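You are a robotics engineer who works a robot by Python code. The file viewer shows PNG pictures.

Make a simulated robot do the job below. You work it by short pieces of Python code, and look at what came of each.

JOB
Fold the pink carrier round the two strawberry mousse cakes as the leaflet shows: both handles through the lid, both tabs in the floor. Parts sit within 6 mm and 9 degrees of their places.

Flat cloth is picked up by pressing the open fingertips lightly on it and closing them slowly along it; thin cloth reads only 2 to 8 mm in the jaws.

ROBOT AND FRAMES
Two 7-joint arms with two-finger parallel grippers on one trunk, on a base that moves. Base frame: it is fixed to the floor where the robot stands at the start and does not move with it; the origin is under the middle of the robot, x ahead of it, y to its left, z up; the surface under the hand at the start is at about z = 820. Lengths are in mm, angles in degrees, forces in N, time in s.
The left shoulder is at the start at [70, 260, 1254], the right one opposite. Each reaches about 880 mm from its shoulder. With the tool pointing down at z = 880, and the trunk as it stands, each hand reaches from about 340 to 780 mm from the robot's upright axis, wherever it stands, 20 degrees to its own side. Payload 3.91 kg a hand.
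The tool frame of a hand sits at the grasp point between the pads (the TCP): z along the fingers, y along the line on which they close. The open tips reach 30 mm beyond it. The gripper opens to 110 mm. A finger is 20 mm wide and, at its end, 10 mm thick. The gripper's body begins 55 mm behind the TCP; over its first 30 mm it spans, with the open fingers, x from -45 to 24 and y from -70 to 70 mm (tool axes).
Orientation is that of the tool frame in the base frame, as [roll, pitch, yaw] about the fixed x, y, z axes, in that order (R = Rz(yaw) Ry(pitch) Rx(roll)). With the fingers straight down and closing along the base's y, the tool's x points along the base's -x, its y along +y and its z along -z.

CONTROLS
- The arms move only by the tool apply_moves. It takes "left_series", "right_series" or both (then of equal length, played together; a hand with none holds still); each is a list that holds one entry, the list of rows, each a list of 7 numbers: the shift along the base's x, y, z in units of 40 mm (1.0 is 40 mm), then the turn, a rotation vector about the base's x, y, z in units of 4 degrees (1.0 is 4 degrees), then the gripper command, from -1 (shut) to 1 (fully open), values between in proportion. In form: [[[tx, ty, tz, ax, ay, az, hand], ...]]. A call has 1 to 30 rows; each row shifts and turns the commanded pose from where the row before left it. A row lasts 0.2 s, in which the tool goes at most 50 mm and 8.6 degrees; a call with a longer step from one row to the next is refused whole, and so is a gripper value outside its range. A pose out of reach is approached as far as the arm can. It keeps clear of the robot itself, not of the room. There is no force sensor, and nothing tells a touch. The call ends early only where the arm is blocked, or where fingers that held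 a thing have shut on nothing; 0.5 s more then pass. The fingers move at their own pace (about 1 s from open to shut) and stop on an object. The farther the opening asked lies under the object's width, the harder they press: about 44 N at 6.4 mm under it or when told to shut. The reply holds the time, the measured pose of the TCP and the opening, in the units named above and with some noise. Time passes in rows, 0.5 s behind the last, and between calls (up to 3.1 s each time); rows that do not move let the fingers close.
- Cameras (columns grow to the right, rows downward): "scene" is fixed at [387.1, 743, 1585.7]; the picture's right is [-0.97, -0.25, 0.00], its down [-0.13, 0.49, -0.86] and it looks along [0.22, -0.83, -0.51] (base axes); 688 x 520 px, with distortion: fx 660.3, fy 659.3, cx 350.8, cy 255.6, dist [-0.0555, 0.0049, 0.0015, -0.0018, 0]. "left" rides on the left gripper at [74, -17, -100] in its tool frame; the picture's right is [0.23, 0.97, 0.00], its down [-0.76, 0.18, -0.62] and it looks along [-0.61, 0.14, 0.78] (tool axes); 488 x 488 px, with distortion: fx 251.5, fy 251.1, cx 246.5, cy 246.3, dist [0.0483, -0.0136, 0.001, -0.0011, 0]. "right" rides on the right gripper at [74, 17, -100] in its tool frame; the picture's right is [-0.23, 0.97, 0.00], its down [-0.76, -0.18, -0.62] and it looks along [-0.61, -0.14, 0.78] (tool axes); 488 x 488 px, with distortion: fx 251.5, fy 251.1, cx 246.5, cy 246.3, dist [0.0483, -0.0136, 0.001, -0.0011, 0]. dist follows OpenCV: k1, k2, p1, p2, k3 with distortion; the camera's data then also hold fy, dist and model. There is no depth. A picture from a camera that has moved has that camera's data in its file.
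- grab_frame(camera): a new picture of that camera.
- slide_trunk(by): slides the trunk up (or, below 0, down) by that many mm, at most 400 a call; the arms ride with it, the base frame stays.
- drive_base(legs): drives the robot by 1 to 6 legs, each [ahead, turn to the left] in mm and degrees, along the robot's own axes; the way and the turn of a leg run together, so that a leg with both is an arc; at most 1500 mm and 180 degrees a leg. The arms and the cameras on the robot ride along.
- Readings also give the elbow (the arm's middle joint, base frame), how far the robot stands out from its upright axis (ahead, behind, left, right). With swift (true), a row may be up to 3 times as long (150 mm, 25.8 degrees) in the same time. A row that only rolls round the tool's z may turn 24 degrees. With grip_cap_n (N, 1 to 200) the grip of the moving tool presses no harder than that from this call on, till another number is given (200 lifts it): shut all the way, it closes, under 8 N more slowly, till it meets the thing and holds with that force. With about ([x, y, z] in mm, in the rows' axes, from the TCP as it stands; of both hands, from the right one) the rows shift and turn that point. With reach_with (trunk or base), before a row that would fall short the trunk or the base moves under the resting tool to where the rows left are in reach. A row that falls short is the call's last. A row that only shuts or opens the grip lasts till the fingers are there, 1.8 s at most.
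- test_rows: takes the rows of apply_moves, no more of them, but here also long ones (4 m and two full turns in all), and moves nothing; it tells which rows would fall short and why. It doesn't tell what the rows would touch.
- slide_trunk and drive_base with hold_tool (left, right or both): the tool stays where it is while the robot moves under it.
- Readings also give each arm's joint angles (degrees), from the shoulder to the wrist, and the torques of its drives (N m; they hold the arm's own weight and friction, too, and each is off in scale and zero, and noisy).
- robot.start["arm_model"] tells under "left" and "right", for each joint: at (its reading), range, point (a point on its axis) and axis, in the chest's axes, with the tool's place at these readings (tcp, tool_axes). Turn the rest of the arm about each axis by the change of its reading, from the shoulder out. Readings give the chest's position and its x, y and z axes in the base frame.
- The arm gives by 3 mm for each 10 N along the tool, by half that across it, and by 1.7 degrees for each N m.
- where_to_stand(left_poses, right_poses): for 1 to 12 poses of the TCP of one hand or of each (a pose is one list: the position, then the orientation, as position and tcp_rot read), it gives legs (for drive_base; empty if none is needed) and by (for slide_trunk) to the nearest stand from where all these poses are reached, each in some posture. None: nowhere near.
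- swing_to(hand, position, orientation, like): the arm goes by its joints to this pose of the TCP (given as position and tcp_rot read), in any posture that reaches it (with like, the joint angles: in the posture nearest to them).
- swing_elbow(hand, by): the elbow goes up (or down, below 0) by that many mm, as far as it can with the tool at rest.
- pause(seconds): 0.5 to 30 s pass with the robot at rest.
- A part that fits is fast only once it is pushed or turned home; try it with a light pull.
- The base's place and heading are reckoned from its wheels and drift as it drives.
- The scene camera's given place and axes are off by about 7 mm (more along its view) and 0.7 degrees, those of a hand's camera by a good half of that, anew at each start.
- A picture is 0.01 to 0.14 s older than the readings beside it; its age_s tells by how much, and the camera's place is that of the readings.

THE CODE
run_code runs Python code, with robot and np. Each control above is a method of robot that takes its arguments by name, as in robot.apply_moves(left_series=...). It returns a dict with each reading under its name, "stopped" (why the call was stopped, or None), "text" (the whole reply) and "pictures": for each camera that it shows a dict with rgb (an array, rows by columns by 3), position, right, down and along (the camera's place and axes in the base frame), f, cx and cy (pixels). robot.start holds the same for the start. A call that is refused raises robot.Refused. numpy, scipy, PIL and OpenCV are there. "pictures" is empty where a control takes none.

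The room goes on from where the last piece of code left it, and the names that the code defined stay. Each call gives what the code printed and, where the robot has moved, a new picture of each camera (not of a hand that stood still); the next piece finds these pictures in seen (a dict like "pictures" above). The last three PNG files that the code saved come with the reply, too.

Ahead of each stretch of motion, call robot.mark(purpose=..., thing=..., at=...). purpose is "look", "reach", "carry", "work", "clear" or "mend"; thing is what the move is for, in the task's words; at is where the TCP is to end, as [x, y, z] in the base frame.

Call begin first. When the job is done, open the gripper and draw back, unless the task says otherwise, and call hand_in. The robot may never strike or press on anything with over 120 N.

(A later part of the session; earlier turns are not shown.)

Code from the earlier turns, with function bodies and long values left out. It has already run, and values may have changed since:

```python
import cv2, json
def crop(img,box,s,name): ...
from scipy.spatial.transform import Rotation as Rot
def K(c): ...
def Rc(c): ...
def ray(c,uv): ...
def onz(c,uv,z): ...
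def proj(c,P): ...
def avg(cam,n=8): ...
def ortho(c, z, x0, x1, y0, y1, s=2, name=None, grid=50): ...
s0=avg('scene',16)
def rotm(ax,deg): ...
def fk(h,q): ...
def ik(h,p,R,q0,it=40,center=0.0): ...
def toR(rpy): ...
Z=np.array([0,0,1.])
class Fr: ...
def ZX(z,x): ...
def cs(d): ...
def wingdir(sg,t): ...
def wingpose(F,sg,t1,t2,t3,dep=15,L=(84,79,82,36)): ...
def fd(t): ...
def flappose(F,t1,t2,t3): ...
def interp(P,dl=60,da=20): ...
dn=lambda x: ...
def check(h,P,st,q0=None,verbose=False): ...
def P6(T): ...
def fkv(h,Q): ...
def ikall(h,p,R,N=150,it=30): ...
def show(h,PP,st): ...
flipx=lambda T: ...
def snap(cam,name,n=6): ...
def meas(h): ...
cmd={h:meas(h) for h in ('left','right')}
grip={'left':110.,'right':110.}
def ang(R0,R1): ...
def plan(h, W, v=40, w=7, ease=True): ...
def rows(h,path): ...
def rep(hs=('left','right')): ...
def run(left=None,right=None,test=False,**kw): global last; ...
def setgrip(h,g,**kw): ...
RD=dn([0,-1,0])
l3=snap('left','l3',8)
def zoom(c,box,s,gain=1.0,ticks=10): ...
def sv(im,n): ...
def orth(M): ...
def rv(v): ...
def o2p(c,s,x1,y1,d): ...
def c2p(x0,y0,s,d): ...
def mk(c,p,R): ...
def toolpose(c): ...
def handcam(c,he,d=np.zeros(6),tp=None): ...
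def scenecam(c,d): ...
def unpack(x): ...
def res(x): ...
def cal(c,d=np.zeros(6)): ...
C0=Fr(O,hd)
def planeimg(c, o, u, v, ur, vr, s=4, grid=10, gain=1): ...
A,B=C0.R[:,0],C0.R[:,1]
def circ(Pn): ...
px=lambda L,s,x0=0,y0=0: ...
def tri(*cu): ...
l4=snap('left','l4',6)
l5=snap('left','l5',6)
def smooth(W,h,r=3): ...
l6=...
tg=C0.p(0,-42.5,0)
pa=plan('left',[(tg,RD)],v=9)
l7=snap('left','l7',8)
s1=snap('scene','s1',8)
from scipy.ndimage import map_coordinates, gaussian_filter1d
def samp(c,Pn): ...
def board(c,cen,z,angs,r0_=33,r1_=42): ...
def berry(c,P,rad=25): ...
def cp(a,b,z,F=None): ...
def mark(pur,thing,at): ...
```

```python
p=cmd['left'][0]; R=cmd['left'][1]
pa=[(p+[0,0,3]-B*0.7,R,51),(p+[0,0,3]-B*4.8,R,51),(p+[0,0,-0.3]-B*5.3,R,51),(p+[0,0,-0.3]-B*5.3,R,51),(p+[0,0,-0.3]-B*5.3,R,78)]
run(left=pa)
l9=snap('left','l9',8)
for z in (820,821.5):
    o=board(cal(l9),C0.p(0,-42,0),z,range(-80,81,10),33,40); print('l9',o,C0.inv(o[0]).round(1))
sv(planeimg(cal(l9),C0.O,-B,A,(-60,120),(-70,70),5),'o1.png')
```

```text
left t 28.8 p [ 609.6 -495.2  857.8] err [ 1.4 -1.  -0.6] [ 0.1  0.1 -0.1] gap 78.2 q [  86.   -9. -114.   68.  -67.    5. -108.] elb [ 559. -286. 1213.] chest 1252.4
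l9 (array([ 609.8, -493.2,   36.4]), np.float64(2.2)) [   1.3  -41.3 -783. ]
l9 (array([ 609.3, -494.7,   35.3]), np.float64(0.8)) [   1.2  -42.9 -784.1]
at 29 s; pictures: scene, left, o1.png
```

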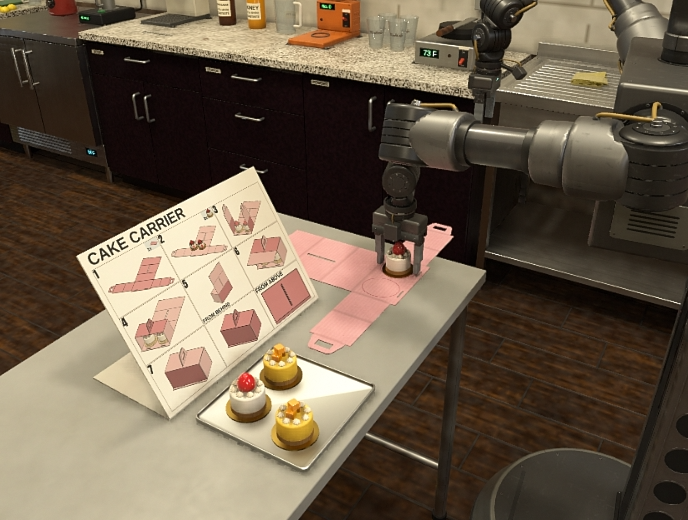

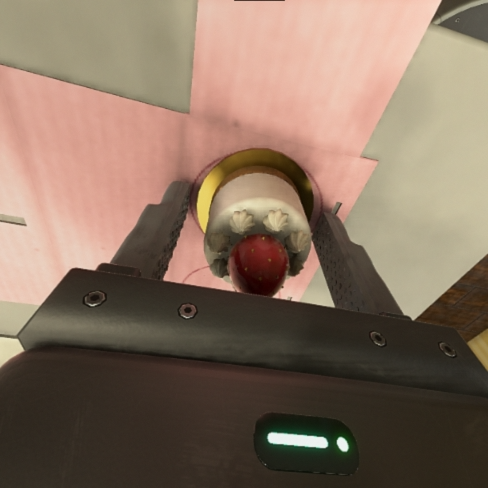

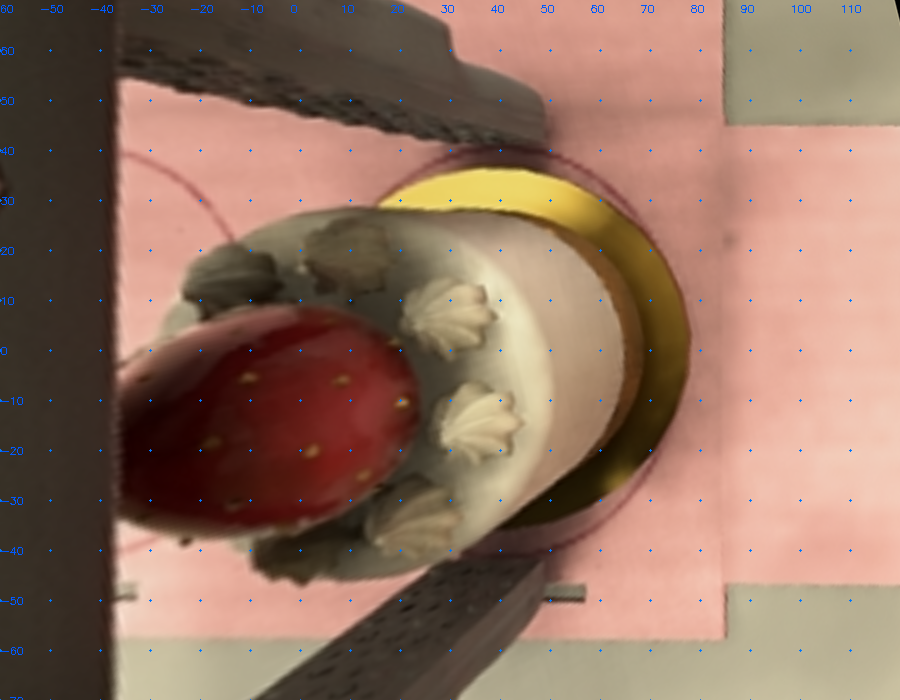

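```python
mark('reach','second strawberry mousse cake',[763.8,0,862])
p=cmd['left'][0]
pa=plan('left',smooth([([p[0],p[1],955],RD,80),([763.8,0,955],RD,80),([763.8,0,925],RD,80)],'left',30),v=42)
t=run(left=pa,test=True)
if 'every row' in t['text']:
    run(left=pa); l10=snap('left','l10',8)
    for z in (823,824.5): print(board(cal(l10),[763.8,0],z,range(-80,81,10)))
    print(tri((cal(l10),berry(cal(l10),[763.8,0,876],35)),(cal(s0),berry(cal(s0),[763.8,0,876],14))))
```

```text
16 rows: every row is in reach
left t 33.2 p [763.7   0.8 926.2] err [-0.1  0.8  1.2] [0.1 0.1 0. ] gap 78.2 q [  99.   41. -130.   64.  -61.   21. -160.] elb [ 544.   43. 1284.] chest 1252.0
(array([765.3,   2.3,  37.9]), np.float64(0.4))
(array([765. ,   1.1,  37.1]), np.float64(0.5))
(array([763.97575065,   0.29196895, 876.40155112]), [np.float64(2.1), np.float64(0.8)])
at 33 s; pictures: scene, left
```

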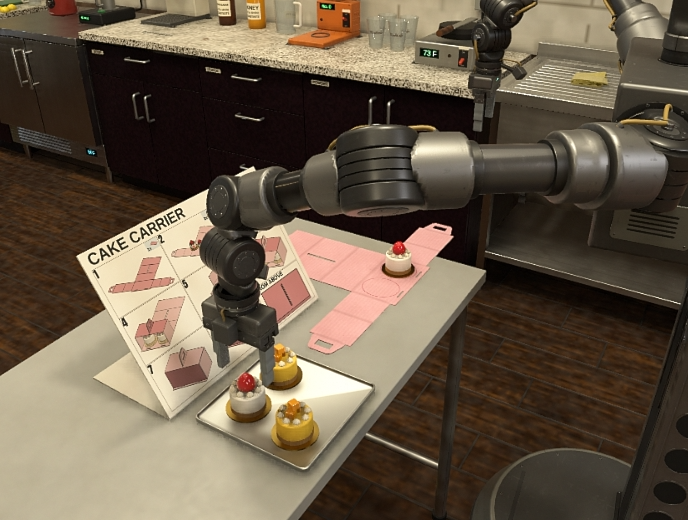

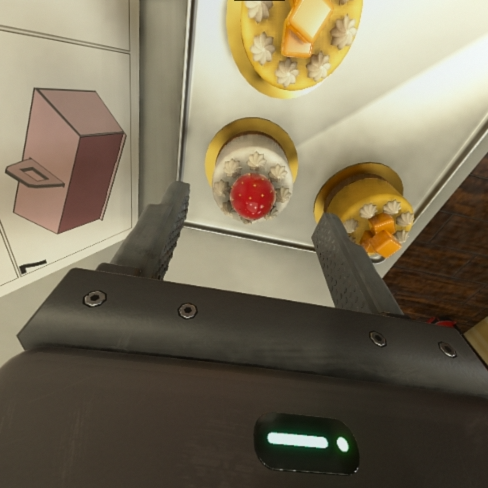

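```python
pa=plan('left',[([765,1.3,860],RD,72)],v=22)
run(left=pa+[(pa[-1][0],RD,0)],grip_cap_n=1.5)
l11=snap('left','l11',6)
print(board(cal(l11),[765,1.3],824,range(-60,61,10)))
```

```text
left t 35.8 p [766.8   1.7 859.6] err [ 1.8  0.4 -0.4] [0.1 0.3 0.1] gap 55.2 q [  90.   38. -131.   56.  -55.   21. -161.] elb [ 550.   25. 1235.] chest 1252.1
(array([765.9,  -1.4,  34.7]), np.float64(0.5))
at 36 s; pictures: scene, left
```

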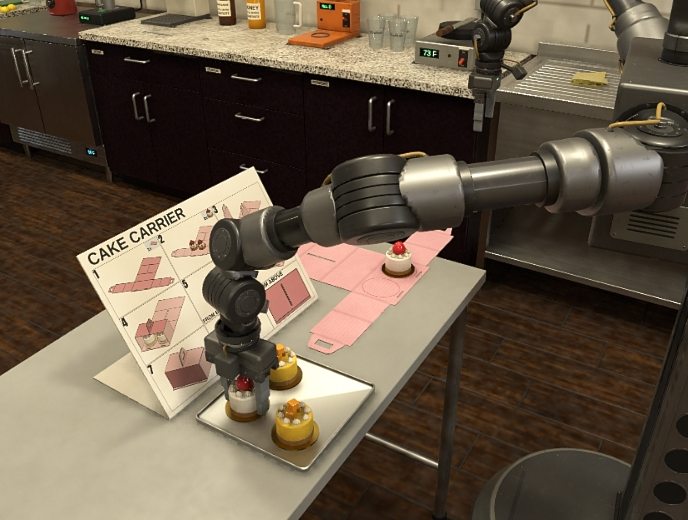

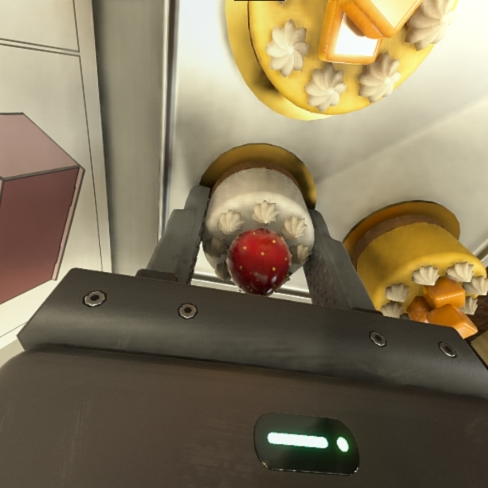

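```python
mark('carry','second strawberry mousse cake',cp(0,42.5,857))
run(left=plan('left',[([765,1.3,872],RD,0)],v=6))
l12=snap('left','l12',6)
sv(np.hstack([zoom(c,(170,120,340,310),3,1,10) for c in (l11,l12)]),'o2.png')
```

```text
left t 37.6 p [765.7   1.5 871.1] err [ 0.7  0.2 -0.9] [0.1 0.3 0.1] gap 54.6 q [  92.   39. -130.   58.  -56.   21. -161.] elb [ 550.   26. 1248.] chest 1252.0
at 38 s; pictures: scene, left, o2.png
```

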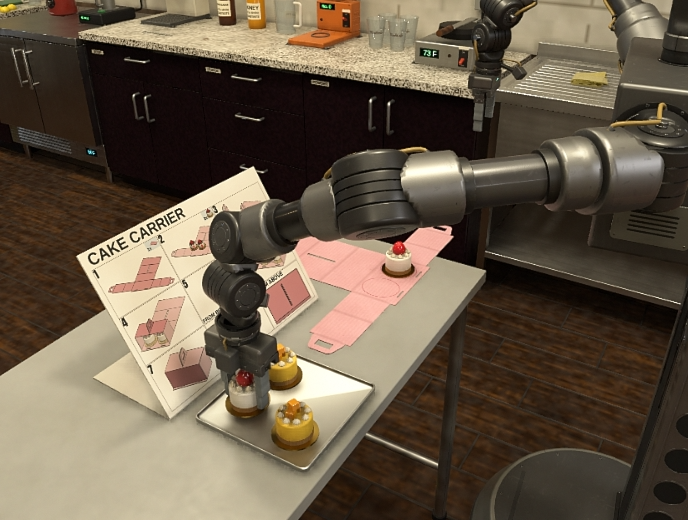

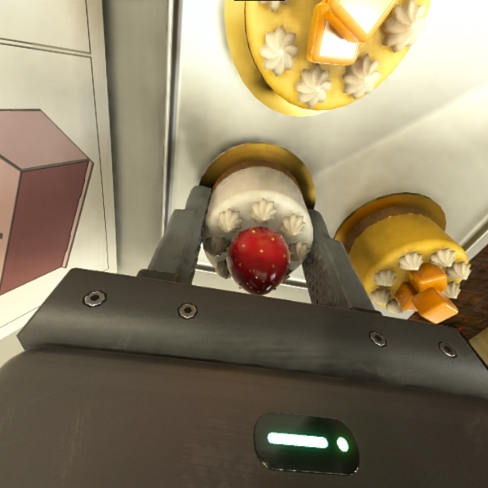

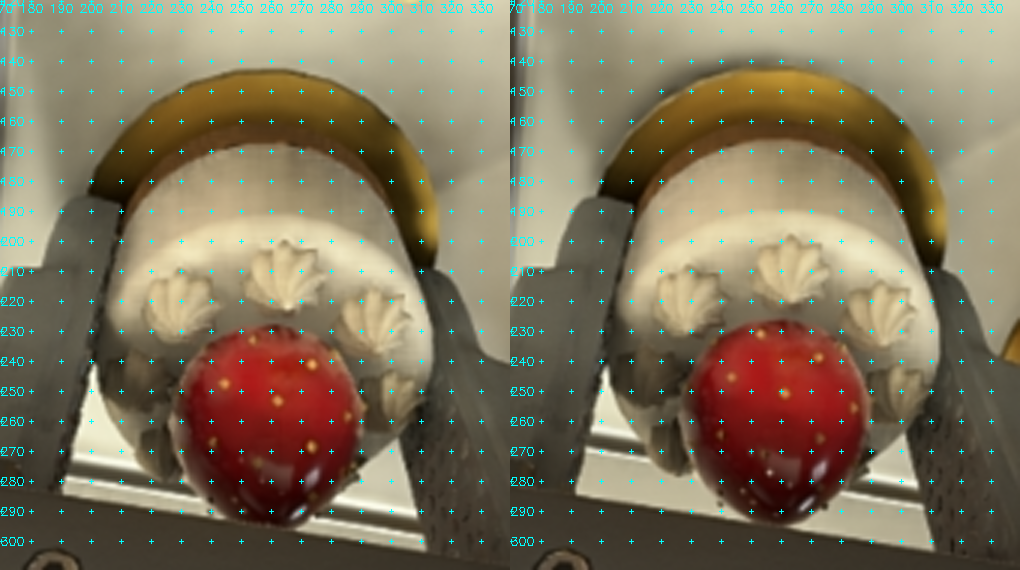

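```python
tg=cp(0,42,866)
pa=plan('left',smooth([([765,1.3,935],RD),([660,-55,932],RD),([tg[0],tg[1]+12,890],RD),(tg,RD)],'left',22),v=32)
run(left=pa,grip_cap_n=1.9); l13=snap('left','l13',8); s2=snap('scene','s2',8)
sv(np.hstack([zoom(c,(170,120,340,310),3,1,10) for c in (l12,l13)]),'o2.png')
sv(planeimg(cal(l13),C0.O,-B,A,(-120,120),(-70,70),5),'o1.png')
print(C0.inv(tri((cal(l13),berry(cal(l13),cp(0,42,882),45)),(cal(s2),berry(cal(s2),cp(0,42,882),11)))[0]))
```

```text
STOPPED stopped in row 4 (left hand): the held thing left the tool; the commanded pose is now the measured one time_s: 39.1
left_position: [730.2, -20.8, 932.6]
left_tcp_rot: [-179.9, 0.3, -105.6]
left_finger_gap: 41.7
left_joint angles: [102.0, 45.5, -127.4, 78.3, -63.2, 13.6, -153.0]
left_joint torques: [22.78, -1.36, 6.33, -2.08, 0.32, -0.1, -0.2]
left_elbow: [527.3, 65.4, 1291.2]
right_position: [474.6, -912.1, 1063.7]
right_tcp_rot: [-180.0, -0.1, 170.8]
right_finger_gap: 110.0
right_joint angles: [-3
left t 39.1 p [730.2 -20.8 932.6] err [ 99.2 391.8  66.6] [ 0.3 -0.2  0.1] gap 41.7 q [ 102.   46. -127.   78.  -63.   14. -153.] elb [ 527.   65. 1291.] chest 1252.3
[nan nan nan]
at 39 s; pictures: scene, left, o2.png, o1.png
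```

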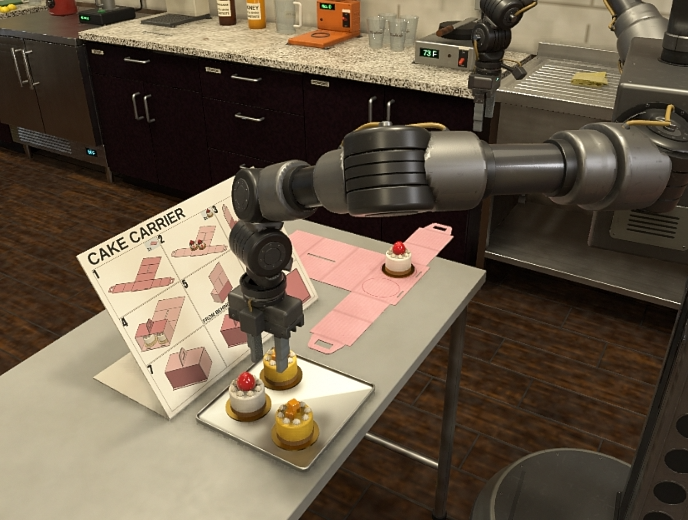

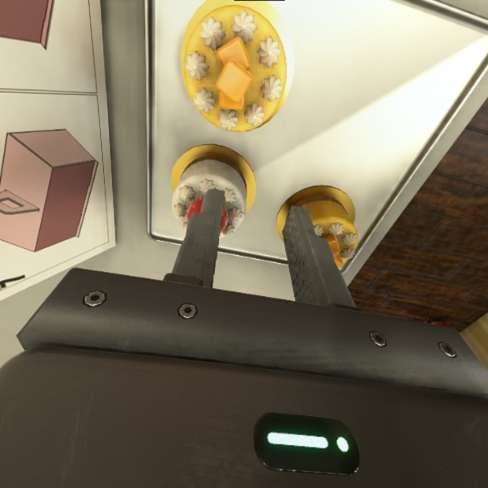

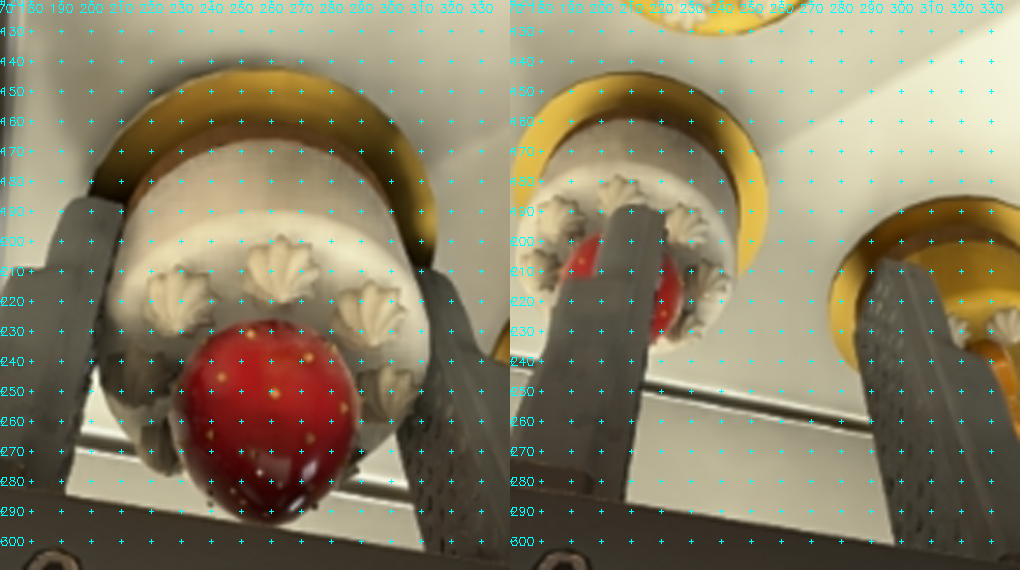

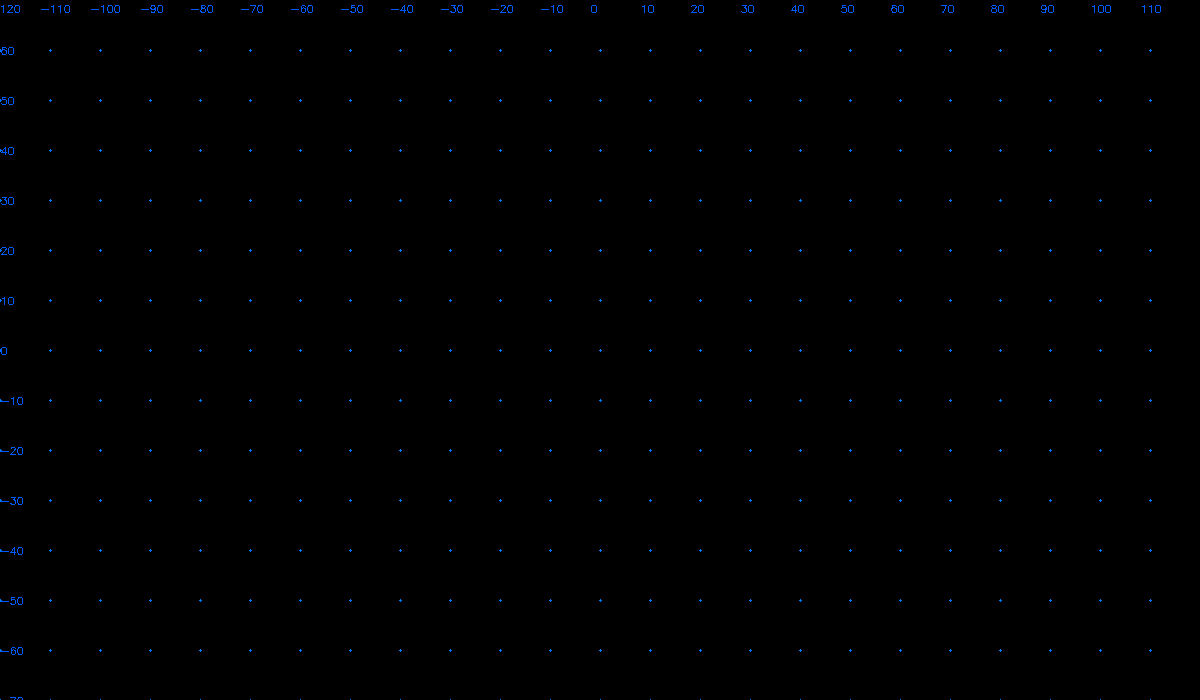

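```python
c13=cal(l13)
print('cake2',board(c13,[765,1.3],824,range(-80,81,10)))
print('yel1',board(cal(l3),[741,-88],824,range(-120,21,10)),circ(onz(cal(l3),px([(277,225),(310,185),(380,166),(460,195),(530,275),(557,365),(540,430),(480,480)],3),824)))
print('yel2',board(cal(l3),[665,29],824,range(-80,81,10)),circ(onz(cal(l3),px([(598,690),(615,645),(650,620),(700,611),(755,627),(787,660),(797,700)],3),824)), board(cal(l10),[665,29],824,range(-40,101,10)))
sv(np.hstack([zoom(s0,(220,360,280,430),8),zoom(s2,(220,360,280,430),8),zoom(s2,(370,225,430,295),8)]),'o1.png')
```

```text
cake2 (array([765.5,  -1.6,  37.3]), np.float64(1.1))
yel1 (array([732.9, -91.3,  31.3]), np.float64(2.8)) (array([737.7, -84.8,  37.7]), np.float64(0.5))
yel2 (array([665.8,  27.5,  34.6]), np.float64(3.7)) (array([670.1,  36.5,  37.1]), np.float64(0.2)) (array([662.9,  35.7,  42.9]), np.float64(4.2))
at 39 s; pictures: o1.png
```

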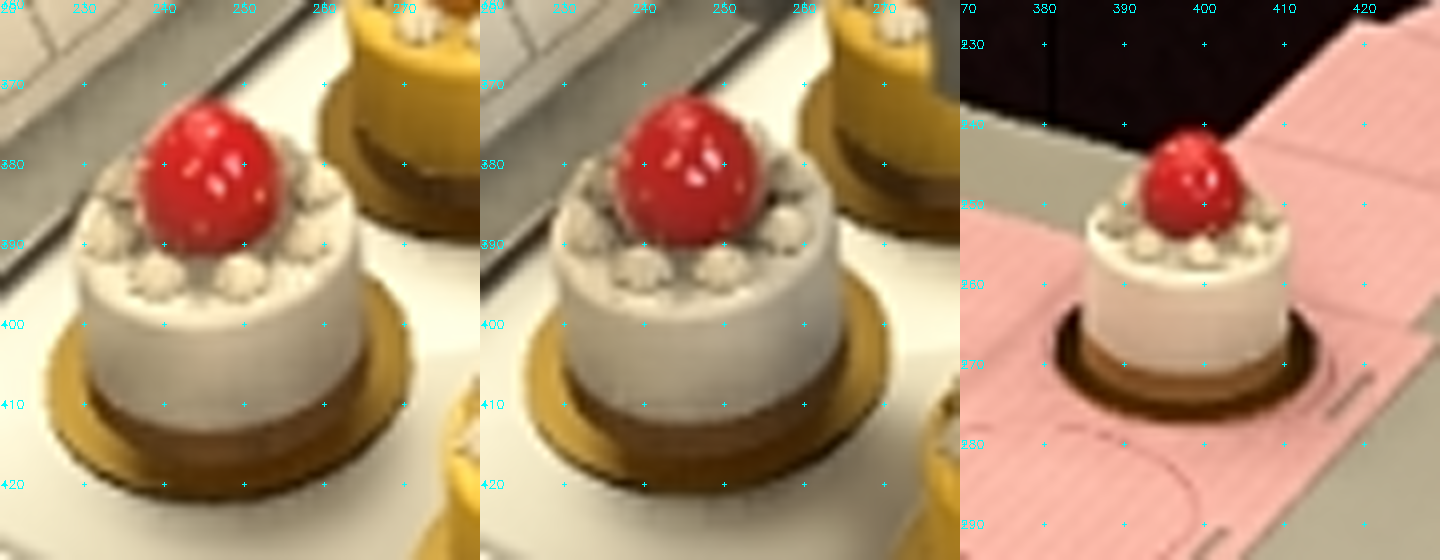

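```python
mark('mend','second strawberry mousse cake',[765,-1.8,858])
pa=plan('left',smooth([([764.6,-1.8,930],RD,76),([764.6,-1.8,858],RD,76)],'left',10),v=16)
pa=[(p,R,76) for p,R,g in pa]
run(left=pa+[(pa[-1][0],RD,0)],grip_cap_n=3)
for i in range(2):
    last=robot.pause(seconds=0.8); print(last['time_s'],last['left_finger_gap'])
l14=snap('left','l14',6)
```

```text
left t 43.1 p [762.3  -2.7 859.9] err [-2.3 -0.9  1.9] [ 0.3 -0.2  0.1] gap 55.3 q [  91.   39. -129.   59.  -55.   19. -160.] elb [ 550.   31. 1235.] chest 1253.1
43.9 51.5
44.7 51.4
at 45 s; pictures: scene, left
```

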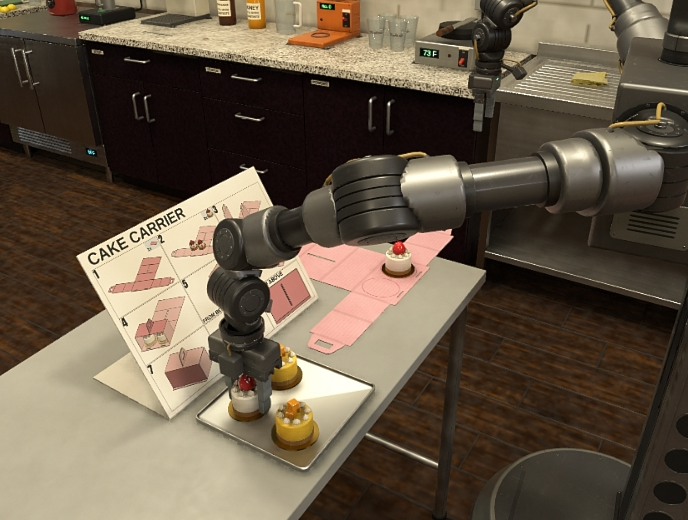

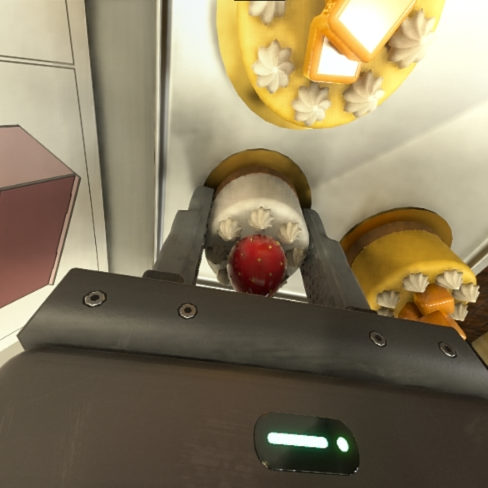

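```python
def fix(h,*vs):
    p=np.mean([toolpose(v)[0] for v in vs],0); print('fix',h,(p-cmd[h][0]).round(1)); cmd[h]=(p,orth(sum(toolpose(v)[1] for v in vs)))
def plan2(h,W,v=40,w=7,ramp=3):
    P=[(cmd[h][0],cmd[h][1],grip[h])]
    for T in W: P.append((np.array(T[0],float),T[1],T[2] if len(T)>2 else P[-1][2]))
    d=[max(np.linalg.norm(b[0]-a[0])/v,ang(a[1],b[1])/w,1e-6) for a,b in zip(P[:-1],P[1:])]
    cum=np.r_[0,np.cumsum(d)]; n=1
    while True:
        i=np.arange(n); wt=np.minimum(1,np.minimum(i+1,n-i)/(ramp+1))
        if wt.sum()>=cum[-1]: break
        n+=1
    out=[]
    for s in np.cumsum(wt)/wt.sum()*cum[-1]:
        i=max(0,min(np.searchsorted(cum,s-1e-9)-1,len(d)-1)); f=(s-cum[i])/d[i]; a,b=P[i],P[i+1]
        out.append((a[0]+(b[0]-a[0])*f,Rot.from_rotvec(Rot.from_matrix(b[1]@a[1].T).as_rotvec()*f).as_matrix()@a[1],a[2]+(b[2]-a[2])*f))
    return out
fix('left',l14)
mark('carry','second strawberry mousse cake',cp(0,42.5,858))
p=cmd['left'][0]
pa=plan2('left',smooth([([p[0],p[1],887],RD),([738.8,-4.7,888],RD),([669,-43.7,888],RD),([650,-65,890],RD)],'left',14),v=16)
run(left=pa); l15=snap('left','l15',6)
sv(np.hstack([zoom(c,(170,120,340,310),3,1,10) for c in (l14,l15)]),'o2.png')
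```

```text
fix left [-1.1 -0.6  1.5]
left t 47.7 p [649.9 -65.2 890.1] err [-0.1 -0.2  0.1] [-0.5  0.2  0.1] gap 51.4 q [  97.   50. -124.   99.  -61.    1. -139.] elb [ 512.   88. 1270.] chest 1253.0
at 48 s; pictures: scene, left, o2.png
```

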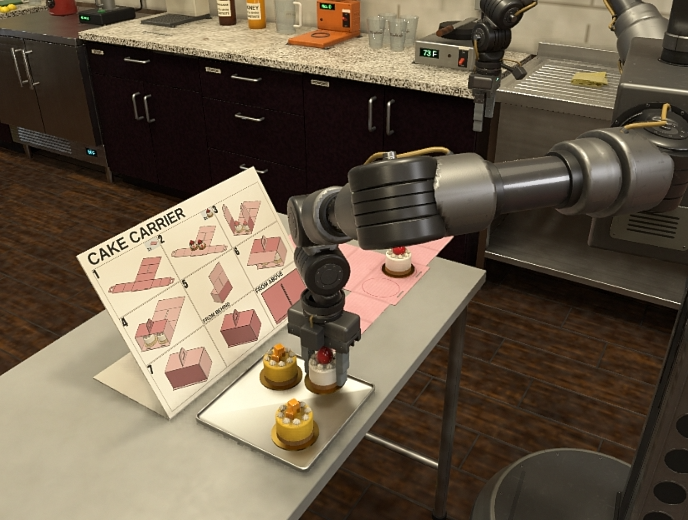

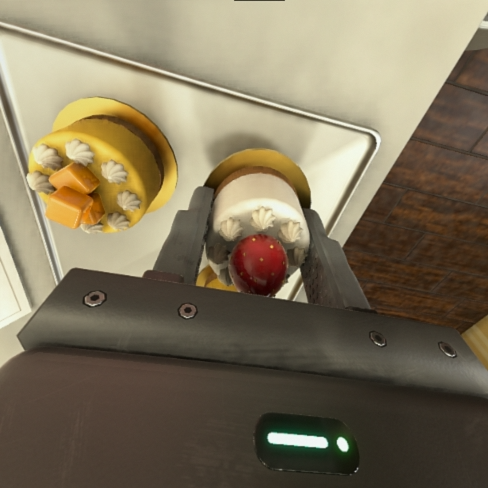

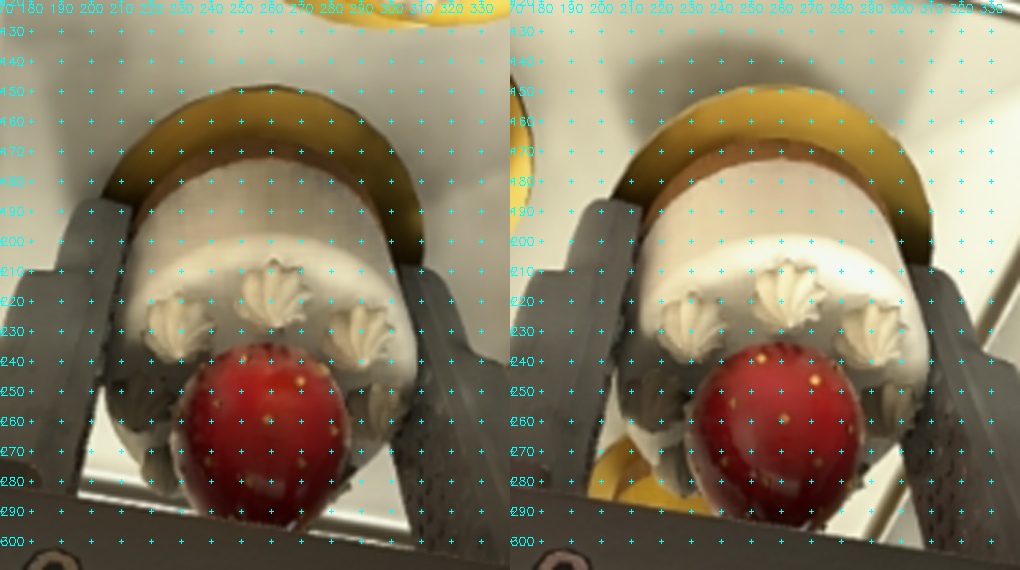

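```python
tg=cp(0,41,857)
pa=plan2('left',smooth([(cp(0,75,888),RD),(cp(0,41,872),RD),(tg,RD)],'left',14),v=28,ramp=4)
run(left=pa+[pa[-1],(tg,RD,80)]); l16=snap('left','l16',8)
sv(planeimg(cal(l16),C0.O,-B,A,(-120,120),(-70,70),5),'o1.png')
for z in (820,821.5):
    o=board(cal(l16),C0.p(0,42,0),z,range(-80,81,10),33,40); print(o,C0.inv(o[0]).round(1))
```

```text
left t 52.2 p [ 630.1 -413.6  855.7] err [-0.6 -0.  -1.3] [-0.5  0.2 -0.3] gap 79.2 q [  87.    3. -116.   79.  -64.    2. -110.] elb [ 578. -208. 1225.] chest 1255.6
(array([ 631.8, -410.5,   38.2]), np.float64(1.8)) [   0.2   44.3 -781.2]
(array([ 631.7, -411.3,   37.8]), np.float64(1.7)) [   0.3   43.5 -781.6]
at 52 s; pictures: scene, left, o1.png
```

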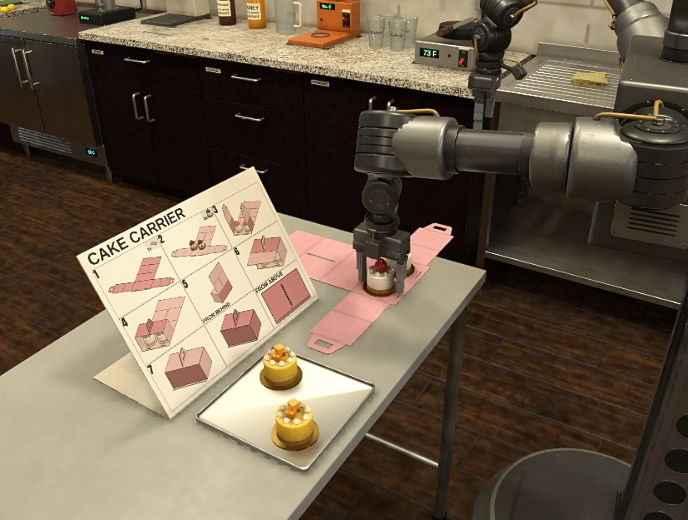

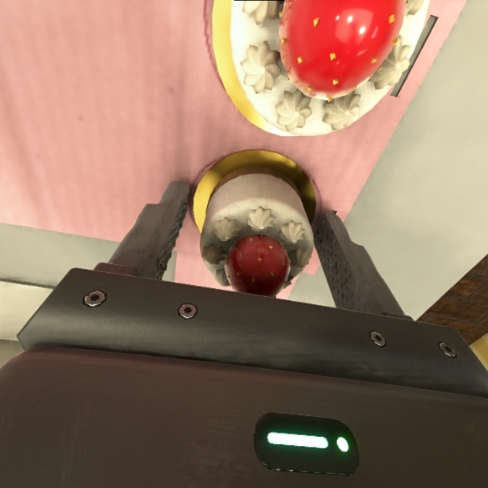

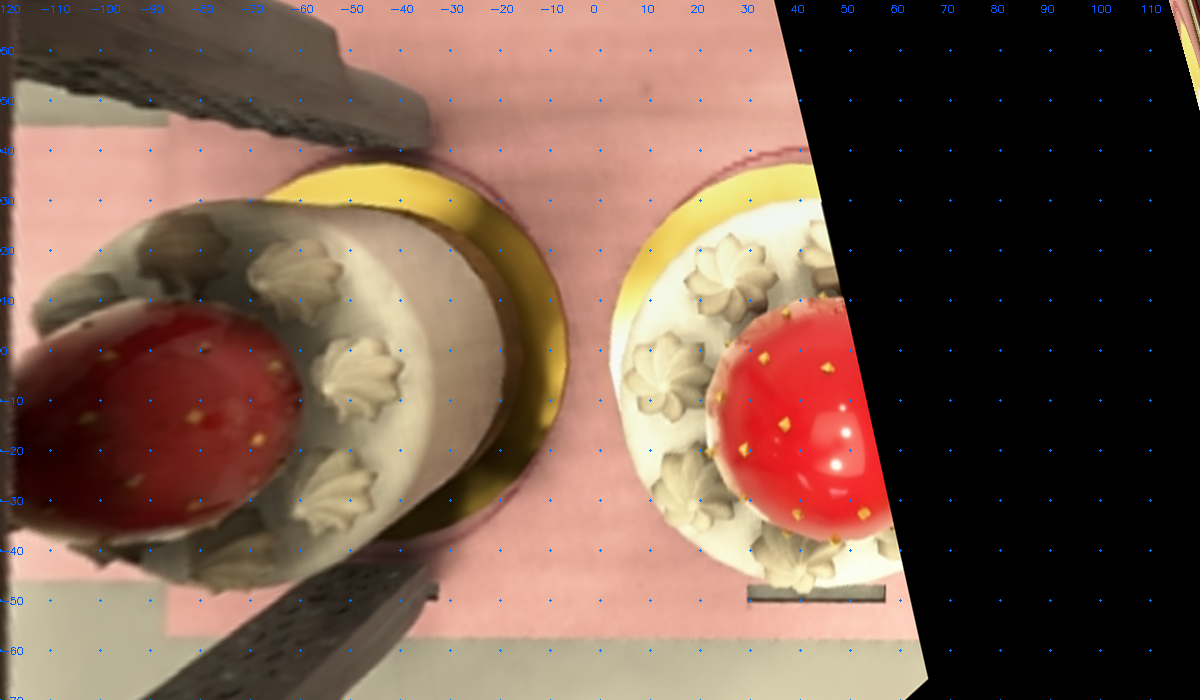

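```python
X=np.array([1.,0,0]); Y=np.array([0,1.,0])
R0e=ZX([0,0,-1],[0,-1,0])
def edgepose(t,b=232,z=29,F=None):
    Rr=rotm(X,t); return (F or C0).T(np.array([0,86,-0.7])+Rr@np.array([0,b-86,z+0.7]),Rr@R0e)
W=[(cp(0,42,940),RD),(cp(0,232,940),RD)]+[edgepose(t) for t in range(0,81,10)]
pa=plan('left',W[:3],v=200,ease=False)+[(p,R,80) for p,R in W[3:]]
run(left=pa,test=True)
WL=(86,78,85,42)
def wp(F,sg,t1,t2,t3,dep=14,cam=1):
    p=np.array([0,sg*WL[0],-0.7])+WL[1]*wingdir(sg,t1)+WL[2]*wingdir(sg,t2)+(WL[3]+30-dep)*wingdir(sg,t3)
    return F.T(p,ZX(-wingdir(sg,t3),[cam,0,0]))
for zc in (1250,1150,1050):
    st=(98,-386,-9.1,zc); print(zc); show('left',[edgepose(t) for t in (30,45,60)]+[wp(C0,1,t,t,t) for t in (20,40)],st); show('right',[wp(C0,-1,t,t,t) for t in (0,20,40)],st)
```

```text
10 rows: left hand would fall short: row 8, 9, 10 (row 8: joint 3, 5 at its end (1 is at the shoulder); short by 27.0 mm and 11.0 degrees; no clear posture reaches the last pose from here; with reach_with the robot looks for a place from which the rows are in reach)
1250
18 marg 10.0 [ 101.   -0. -136.   86.  -74.    8. -105.] elb [445. 238.  51.] ez 30.0 72.0
15 marg 2.0 [ 101.  -16. -145.   78.  -81.   17. -103.] elb [427. 140.  46.] ez 44.0 46.0
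none
86 marg 43.0 [  71.   44. -104.   55.  -36.   72.  -65.] elb [ 345.  500. -104.] ez -212.0 -94.0
48 marg 40.0 [  87.   49. -107.   82.  -42.   44.  -51.] elb [339. 527. -23.] ez -112.0 42.0
72 marg 43.0 [ 38.  44. -68.  55. -40.  72. -76.] elb [ 260. -502. -222.] ez -291.0 -213.0
63 marg 55.0 [ 51.  60. -79.  89. -27.  42. -51.] elb [ 240. -572. -132.] ez -246.0 -51.0
64 marg 38.0 [ 67.  59. -79. 106. -46.  19. -37.] elb [ 273. -570.  -80.] ez -196.0 48.0
1150
27 marg 8.0 [ 116.   -1. -139.   94.  -71.   19. -104.] elb [420. 233. 145.] ez 119.0 159.0
11 marg 2.0 [ 115.  -15. -142.   86.  -82.   24. -106.] elb [407. 145. 131.] ez 131.0 137.0
none
55 marg 43.0 [  82.   52. -104.   71.  -35.   68.  -53.] elb [323. 540. -45.] ez -84.0 -14.0
59 marg 38.0 [ 100.   51. -109.   88.  -45.   48.  -44.] elb [326. 538.  36.] ez -49.0 138.0
56 marg 53.0 [ 39.  58. -68.  81. -18.  62. -49.] elb [ 221. -564. -169.] ez -242.0 -124.0
63 marg 44.0 [ 51.  65. -63. 100. -37.  38. -43.] elb [ 222. -592. -105.] ez -218.0 15.0
83 marg 32.0 [ 81.  62. -79. 112. -50.  23. -26.] elb [ 273. -580.  -26.] ez -130.0 170.0
1050
22 marg 7.0 [ 127.    0. -135.   94.  -77.   27. -112.] elb [387. 241. 208.] ez 198.0 229.0
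15 marg 2.0 [ 128.  -16. -143.   87.  -82.   34. -114.] elb [367. 141. 204.] ez 204.0 207.0
none
53 marg 44.0 [  93.   56. -103.   78.  -38.   68.  -45.] elb [306. 558.   5.] ez -43.0 51.0
68 marg 35.0 [ 113.   51. -111.   88.  -49.   54.  -38.] elb [314. 536.  93.] ez 25.0 188.0
61 marg 50.0 [ 33.  61. -43.  94. -33.  54. -44.] elb [ 196. -582. -156.] ez -242.0 -32.0
77 marg 37.0 [ 57.  68. -54. 107. -44.  39. -31.] elb [ 218. -602.  -73.] ez -175.0 147.0
82 marg 31.0 [100.  62. -86. 113. -52.  32. -16.] elb [ 270. -580.   39.] ez -55.0 248.0
at 52 s; pictures: scene
```

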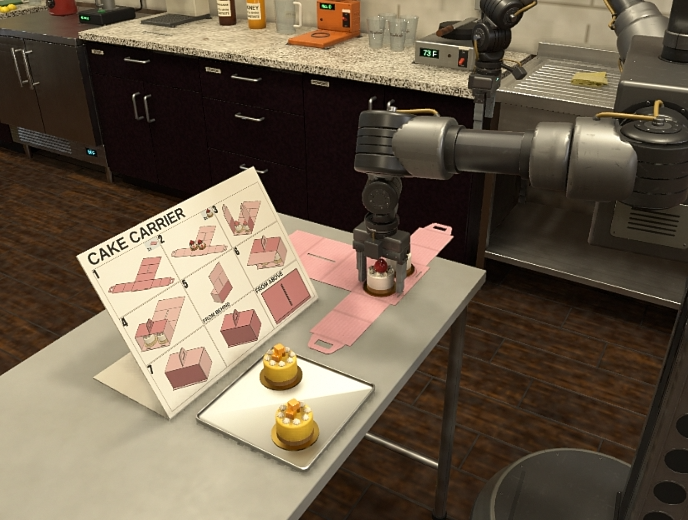

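```python
fix('left',l16); cmd['left']=(cmd['left'][0],cmd['left'][1])
mark('reach','left side of the pink carrier',cp(0,232,847))
p=cmd['left'][0]
run(left=plan2('left',smooth([([p[0],p[1],955],RD,92),(cp(0,232,964),RD,110)],'left',35),v=42,ramp=2))
def trunk(by,**kw):
    global last
    z0=last['chest position'][2]; last=robot.slide_trunk(by=by,**kw); dz=last['chest position'][2]-z0
    for h in cmd:
        if kw.get('hold_tool') not in (h,'both'): cmd[h]=(cmd[h][0]+[0,0,by],cmd[h][1])
    print(last['stopped'],dz); rep()
trunk(-100)
l17=snap('left','l17',8)
sv(planeimg(cal(l17),C0.O,-B,A,(-320,-60),(-80,110),5),'o1.png')
```

```text
fix left [ 0.5  0.3 -1.3]
left t 54.5 p [ 680.8 -228.2  964.4] err [-1.4  1.5  0.4] [-0.1  0.   0.4] gap 110.1 q [ 102.   29. -116.   95.  -69.    8. -122.] elb [ 571.  -34. 1309.] chest 1253.3
None -100.39999999999986
left t 56.3 p [ 681.1 -229.3  865.1] err [-1.1  0.4  1.1] [-0.1  0.   0.5] gap 110.1 q [ 102.   29. -116.   95.  -69.    8. -121.] elb [ 568.  -34. 1210.] chest 1152.9
right t 56.3 p [ 475.  -912.3  964.8] err [-0.5 -1.1 -0.2] [0. 0. 0.] gap 110.0 q [-37. 134.  17. 112. -52.  22. 140.] elb [ 264. -950. 1351.] chest 1152.9
at 56 s; pictures: scene, right, left, o1.png
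```

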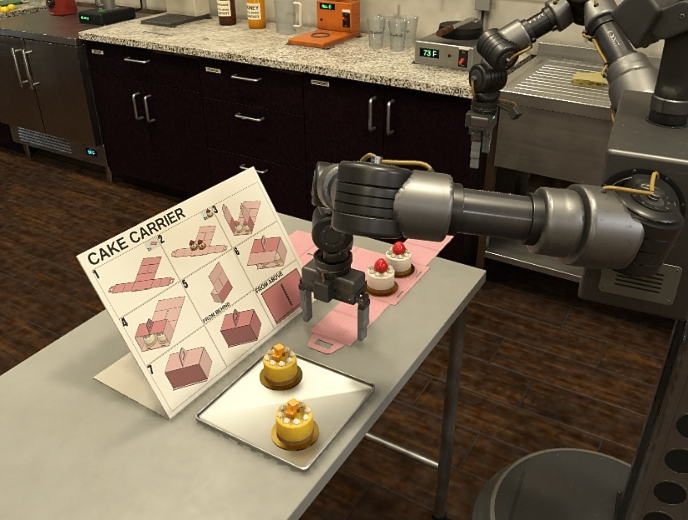

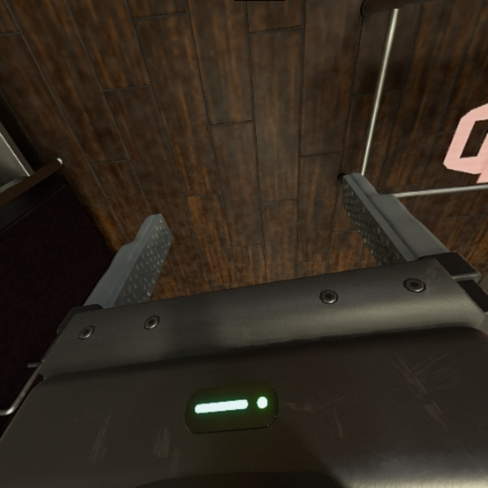

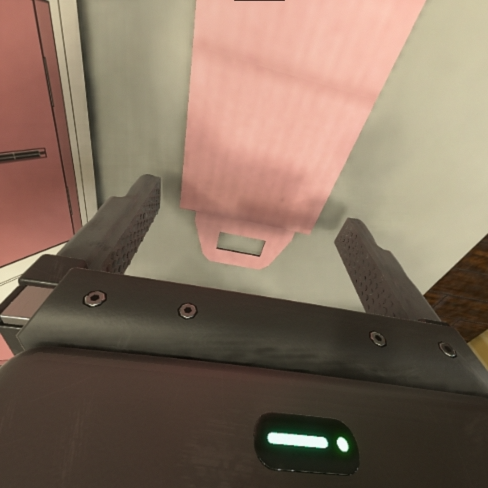

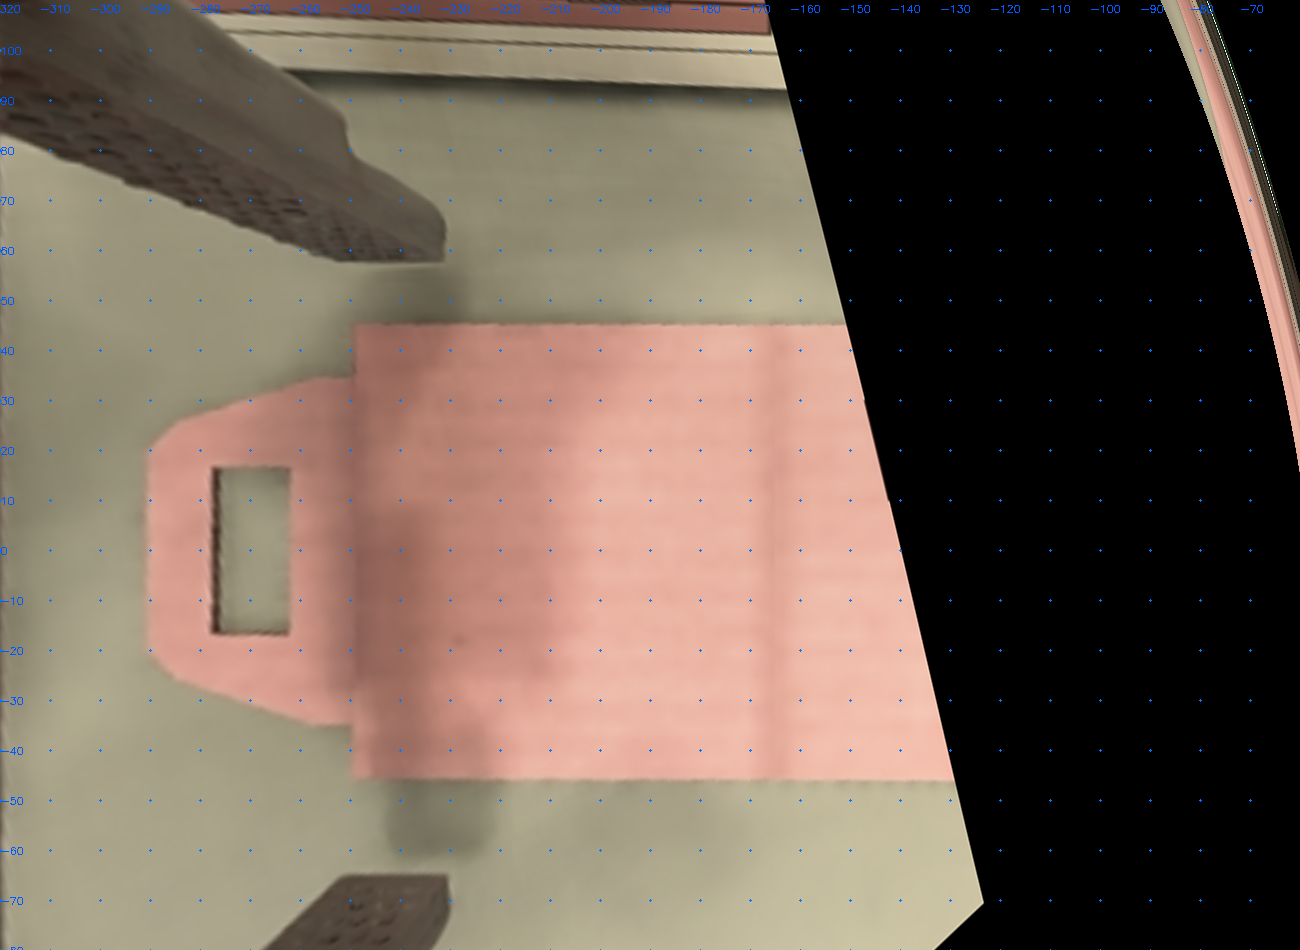

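```python
fix('left',l17); cmd['left']=(cmd['left'][0],rotm(Z,0.45)@RD)
print(last['left_joint torques'])
run(left=plan2('left',[(cp(0,232,846),RD,102)],v=8,ramp=2)); print(last['left_joint torques'])
l18=snap('left','l18',6); print(toolpose(l18)[0])
setgrip('left',0,grip_cap_n=12); print(last['left_joint torques'])
l19=snap('left','l19',6); print(toolpose(l19)[0])
sv(np.vstack([zoom(c,(120,140,380,270),5,1,0) for c in (l18,l19)]),'o2.png')
```

```text
fix left [-0.5  1.1  0.7]
[24.05, -0.61, 6.43, -1.91, 0.33, -0.13, -0.24]
left t 57.4 p [ 681.7 -228.3  851.2] err [-0.5  1.4  5.2] [ 0.2 -0.3 -0. ] gap 100.5 q [ 100.   29. -116.   94.  -68.    7. -122.] elb [ 571.  -38. 1198.] chest 1153.0
[20.12, -1.62, 5.98, -0.53, 0.95, 0.36, -0.11]
[ 682.70766399 -228.30182699  850.33509612]
left t 58.6 p [ 681.1 -229.3  850.5] err [-1.1  0.4  4.5] [ 0.3 -0.1 -0.3] gap 90.9 q [ 100.   29. -116.   94.  -68.    7. -122.] elb [ 569.  -41. 1201.] chest 1152.9
[21.26, -0.12, 5.47, -0.93, 0.63, -0.11, -0.2]
[ 682.39123265 -229.32973382  850.55133008]
at 59 s; pictures: scene, left, o2.png
```

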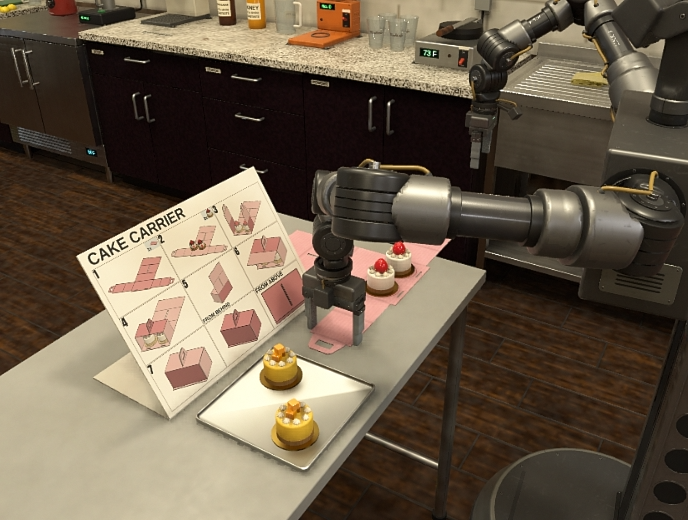

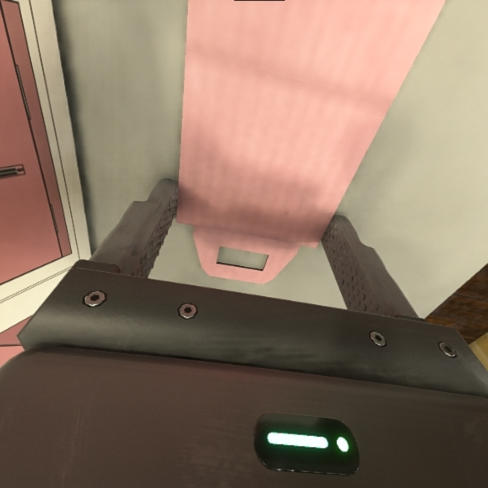

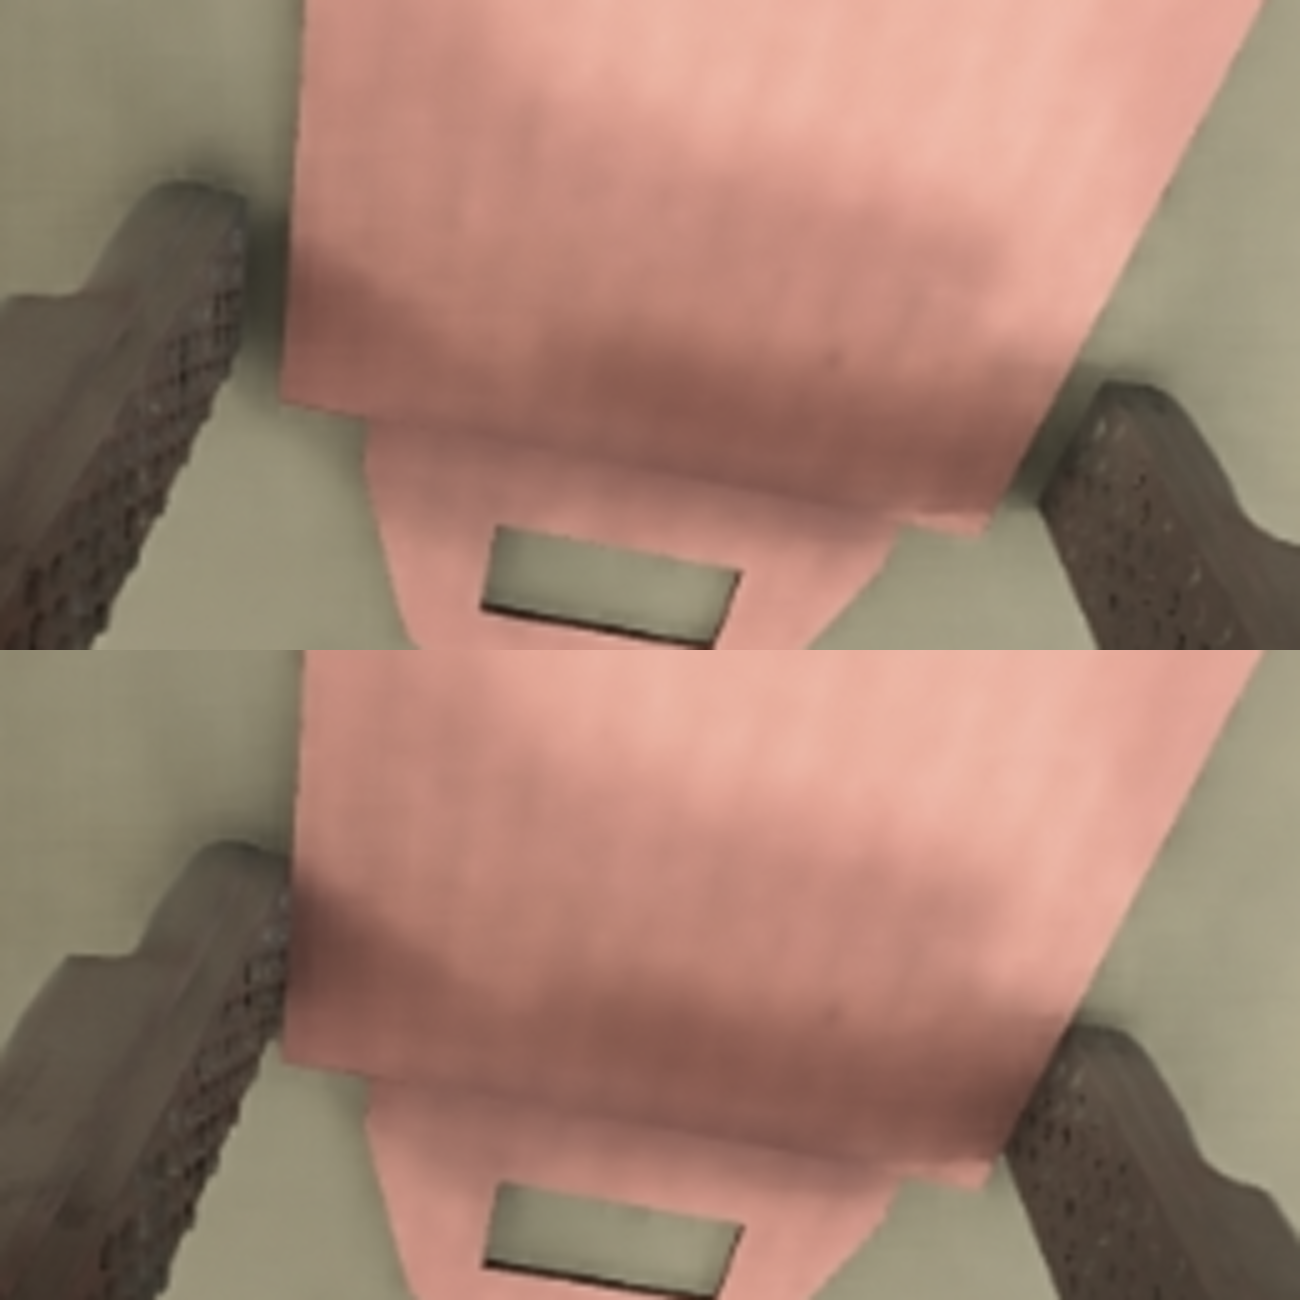

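```python
def edgepose(t):
    Rr=rotm(X,t); return C0.T(np.array([0,86,1.0])+Rr@np.array([0,146.0,30.0]),Rr@R0e)
pa=[(*edgepose(t),0) for t in (0,1,3,7,12,18,24,30,36,40,42)]
t=run(left=pa,test=True)
if 'every row' in t['text']:
    mark('work','left side of the pink carrier',pa[-1][0])
    run(left=pa); l20=snap('left','l20',6); s3=snap('scene','s3',6)
    sv(zoom(s3,(290,170,480,370),5,1,0),'o1.png')
```

```text
11 rows: every row is in reach
left t 61.3 p [ 666.7 -285.2  939.3] err [ 0.  -0.1 -1.1] [ 0.3 -0.1 -0.1] gap 90.9 q [ 115.  -12. -141.   88.  -80.   23. -105.] elb [ 527. -289. 1290.] chest 1152.8
at 61 s; pictures: scene, left, o1.png
```

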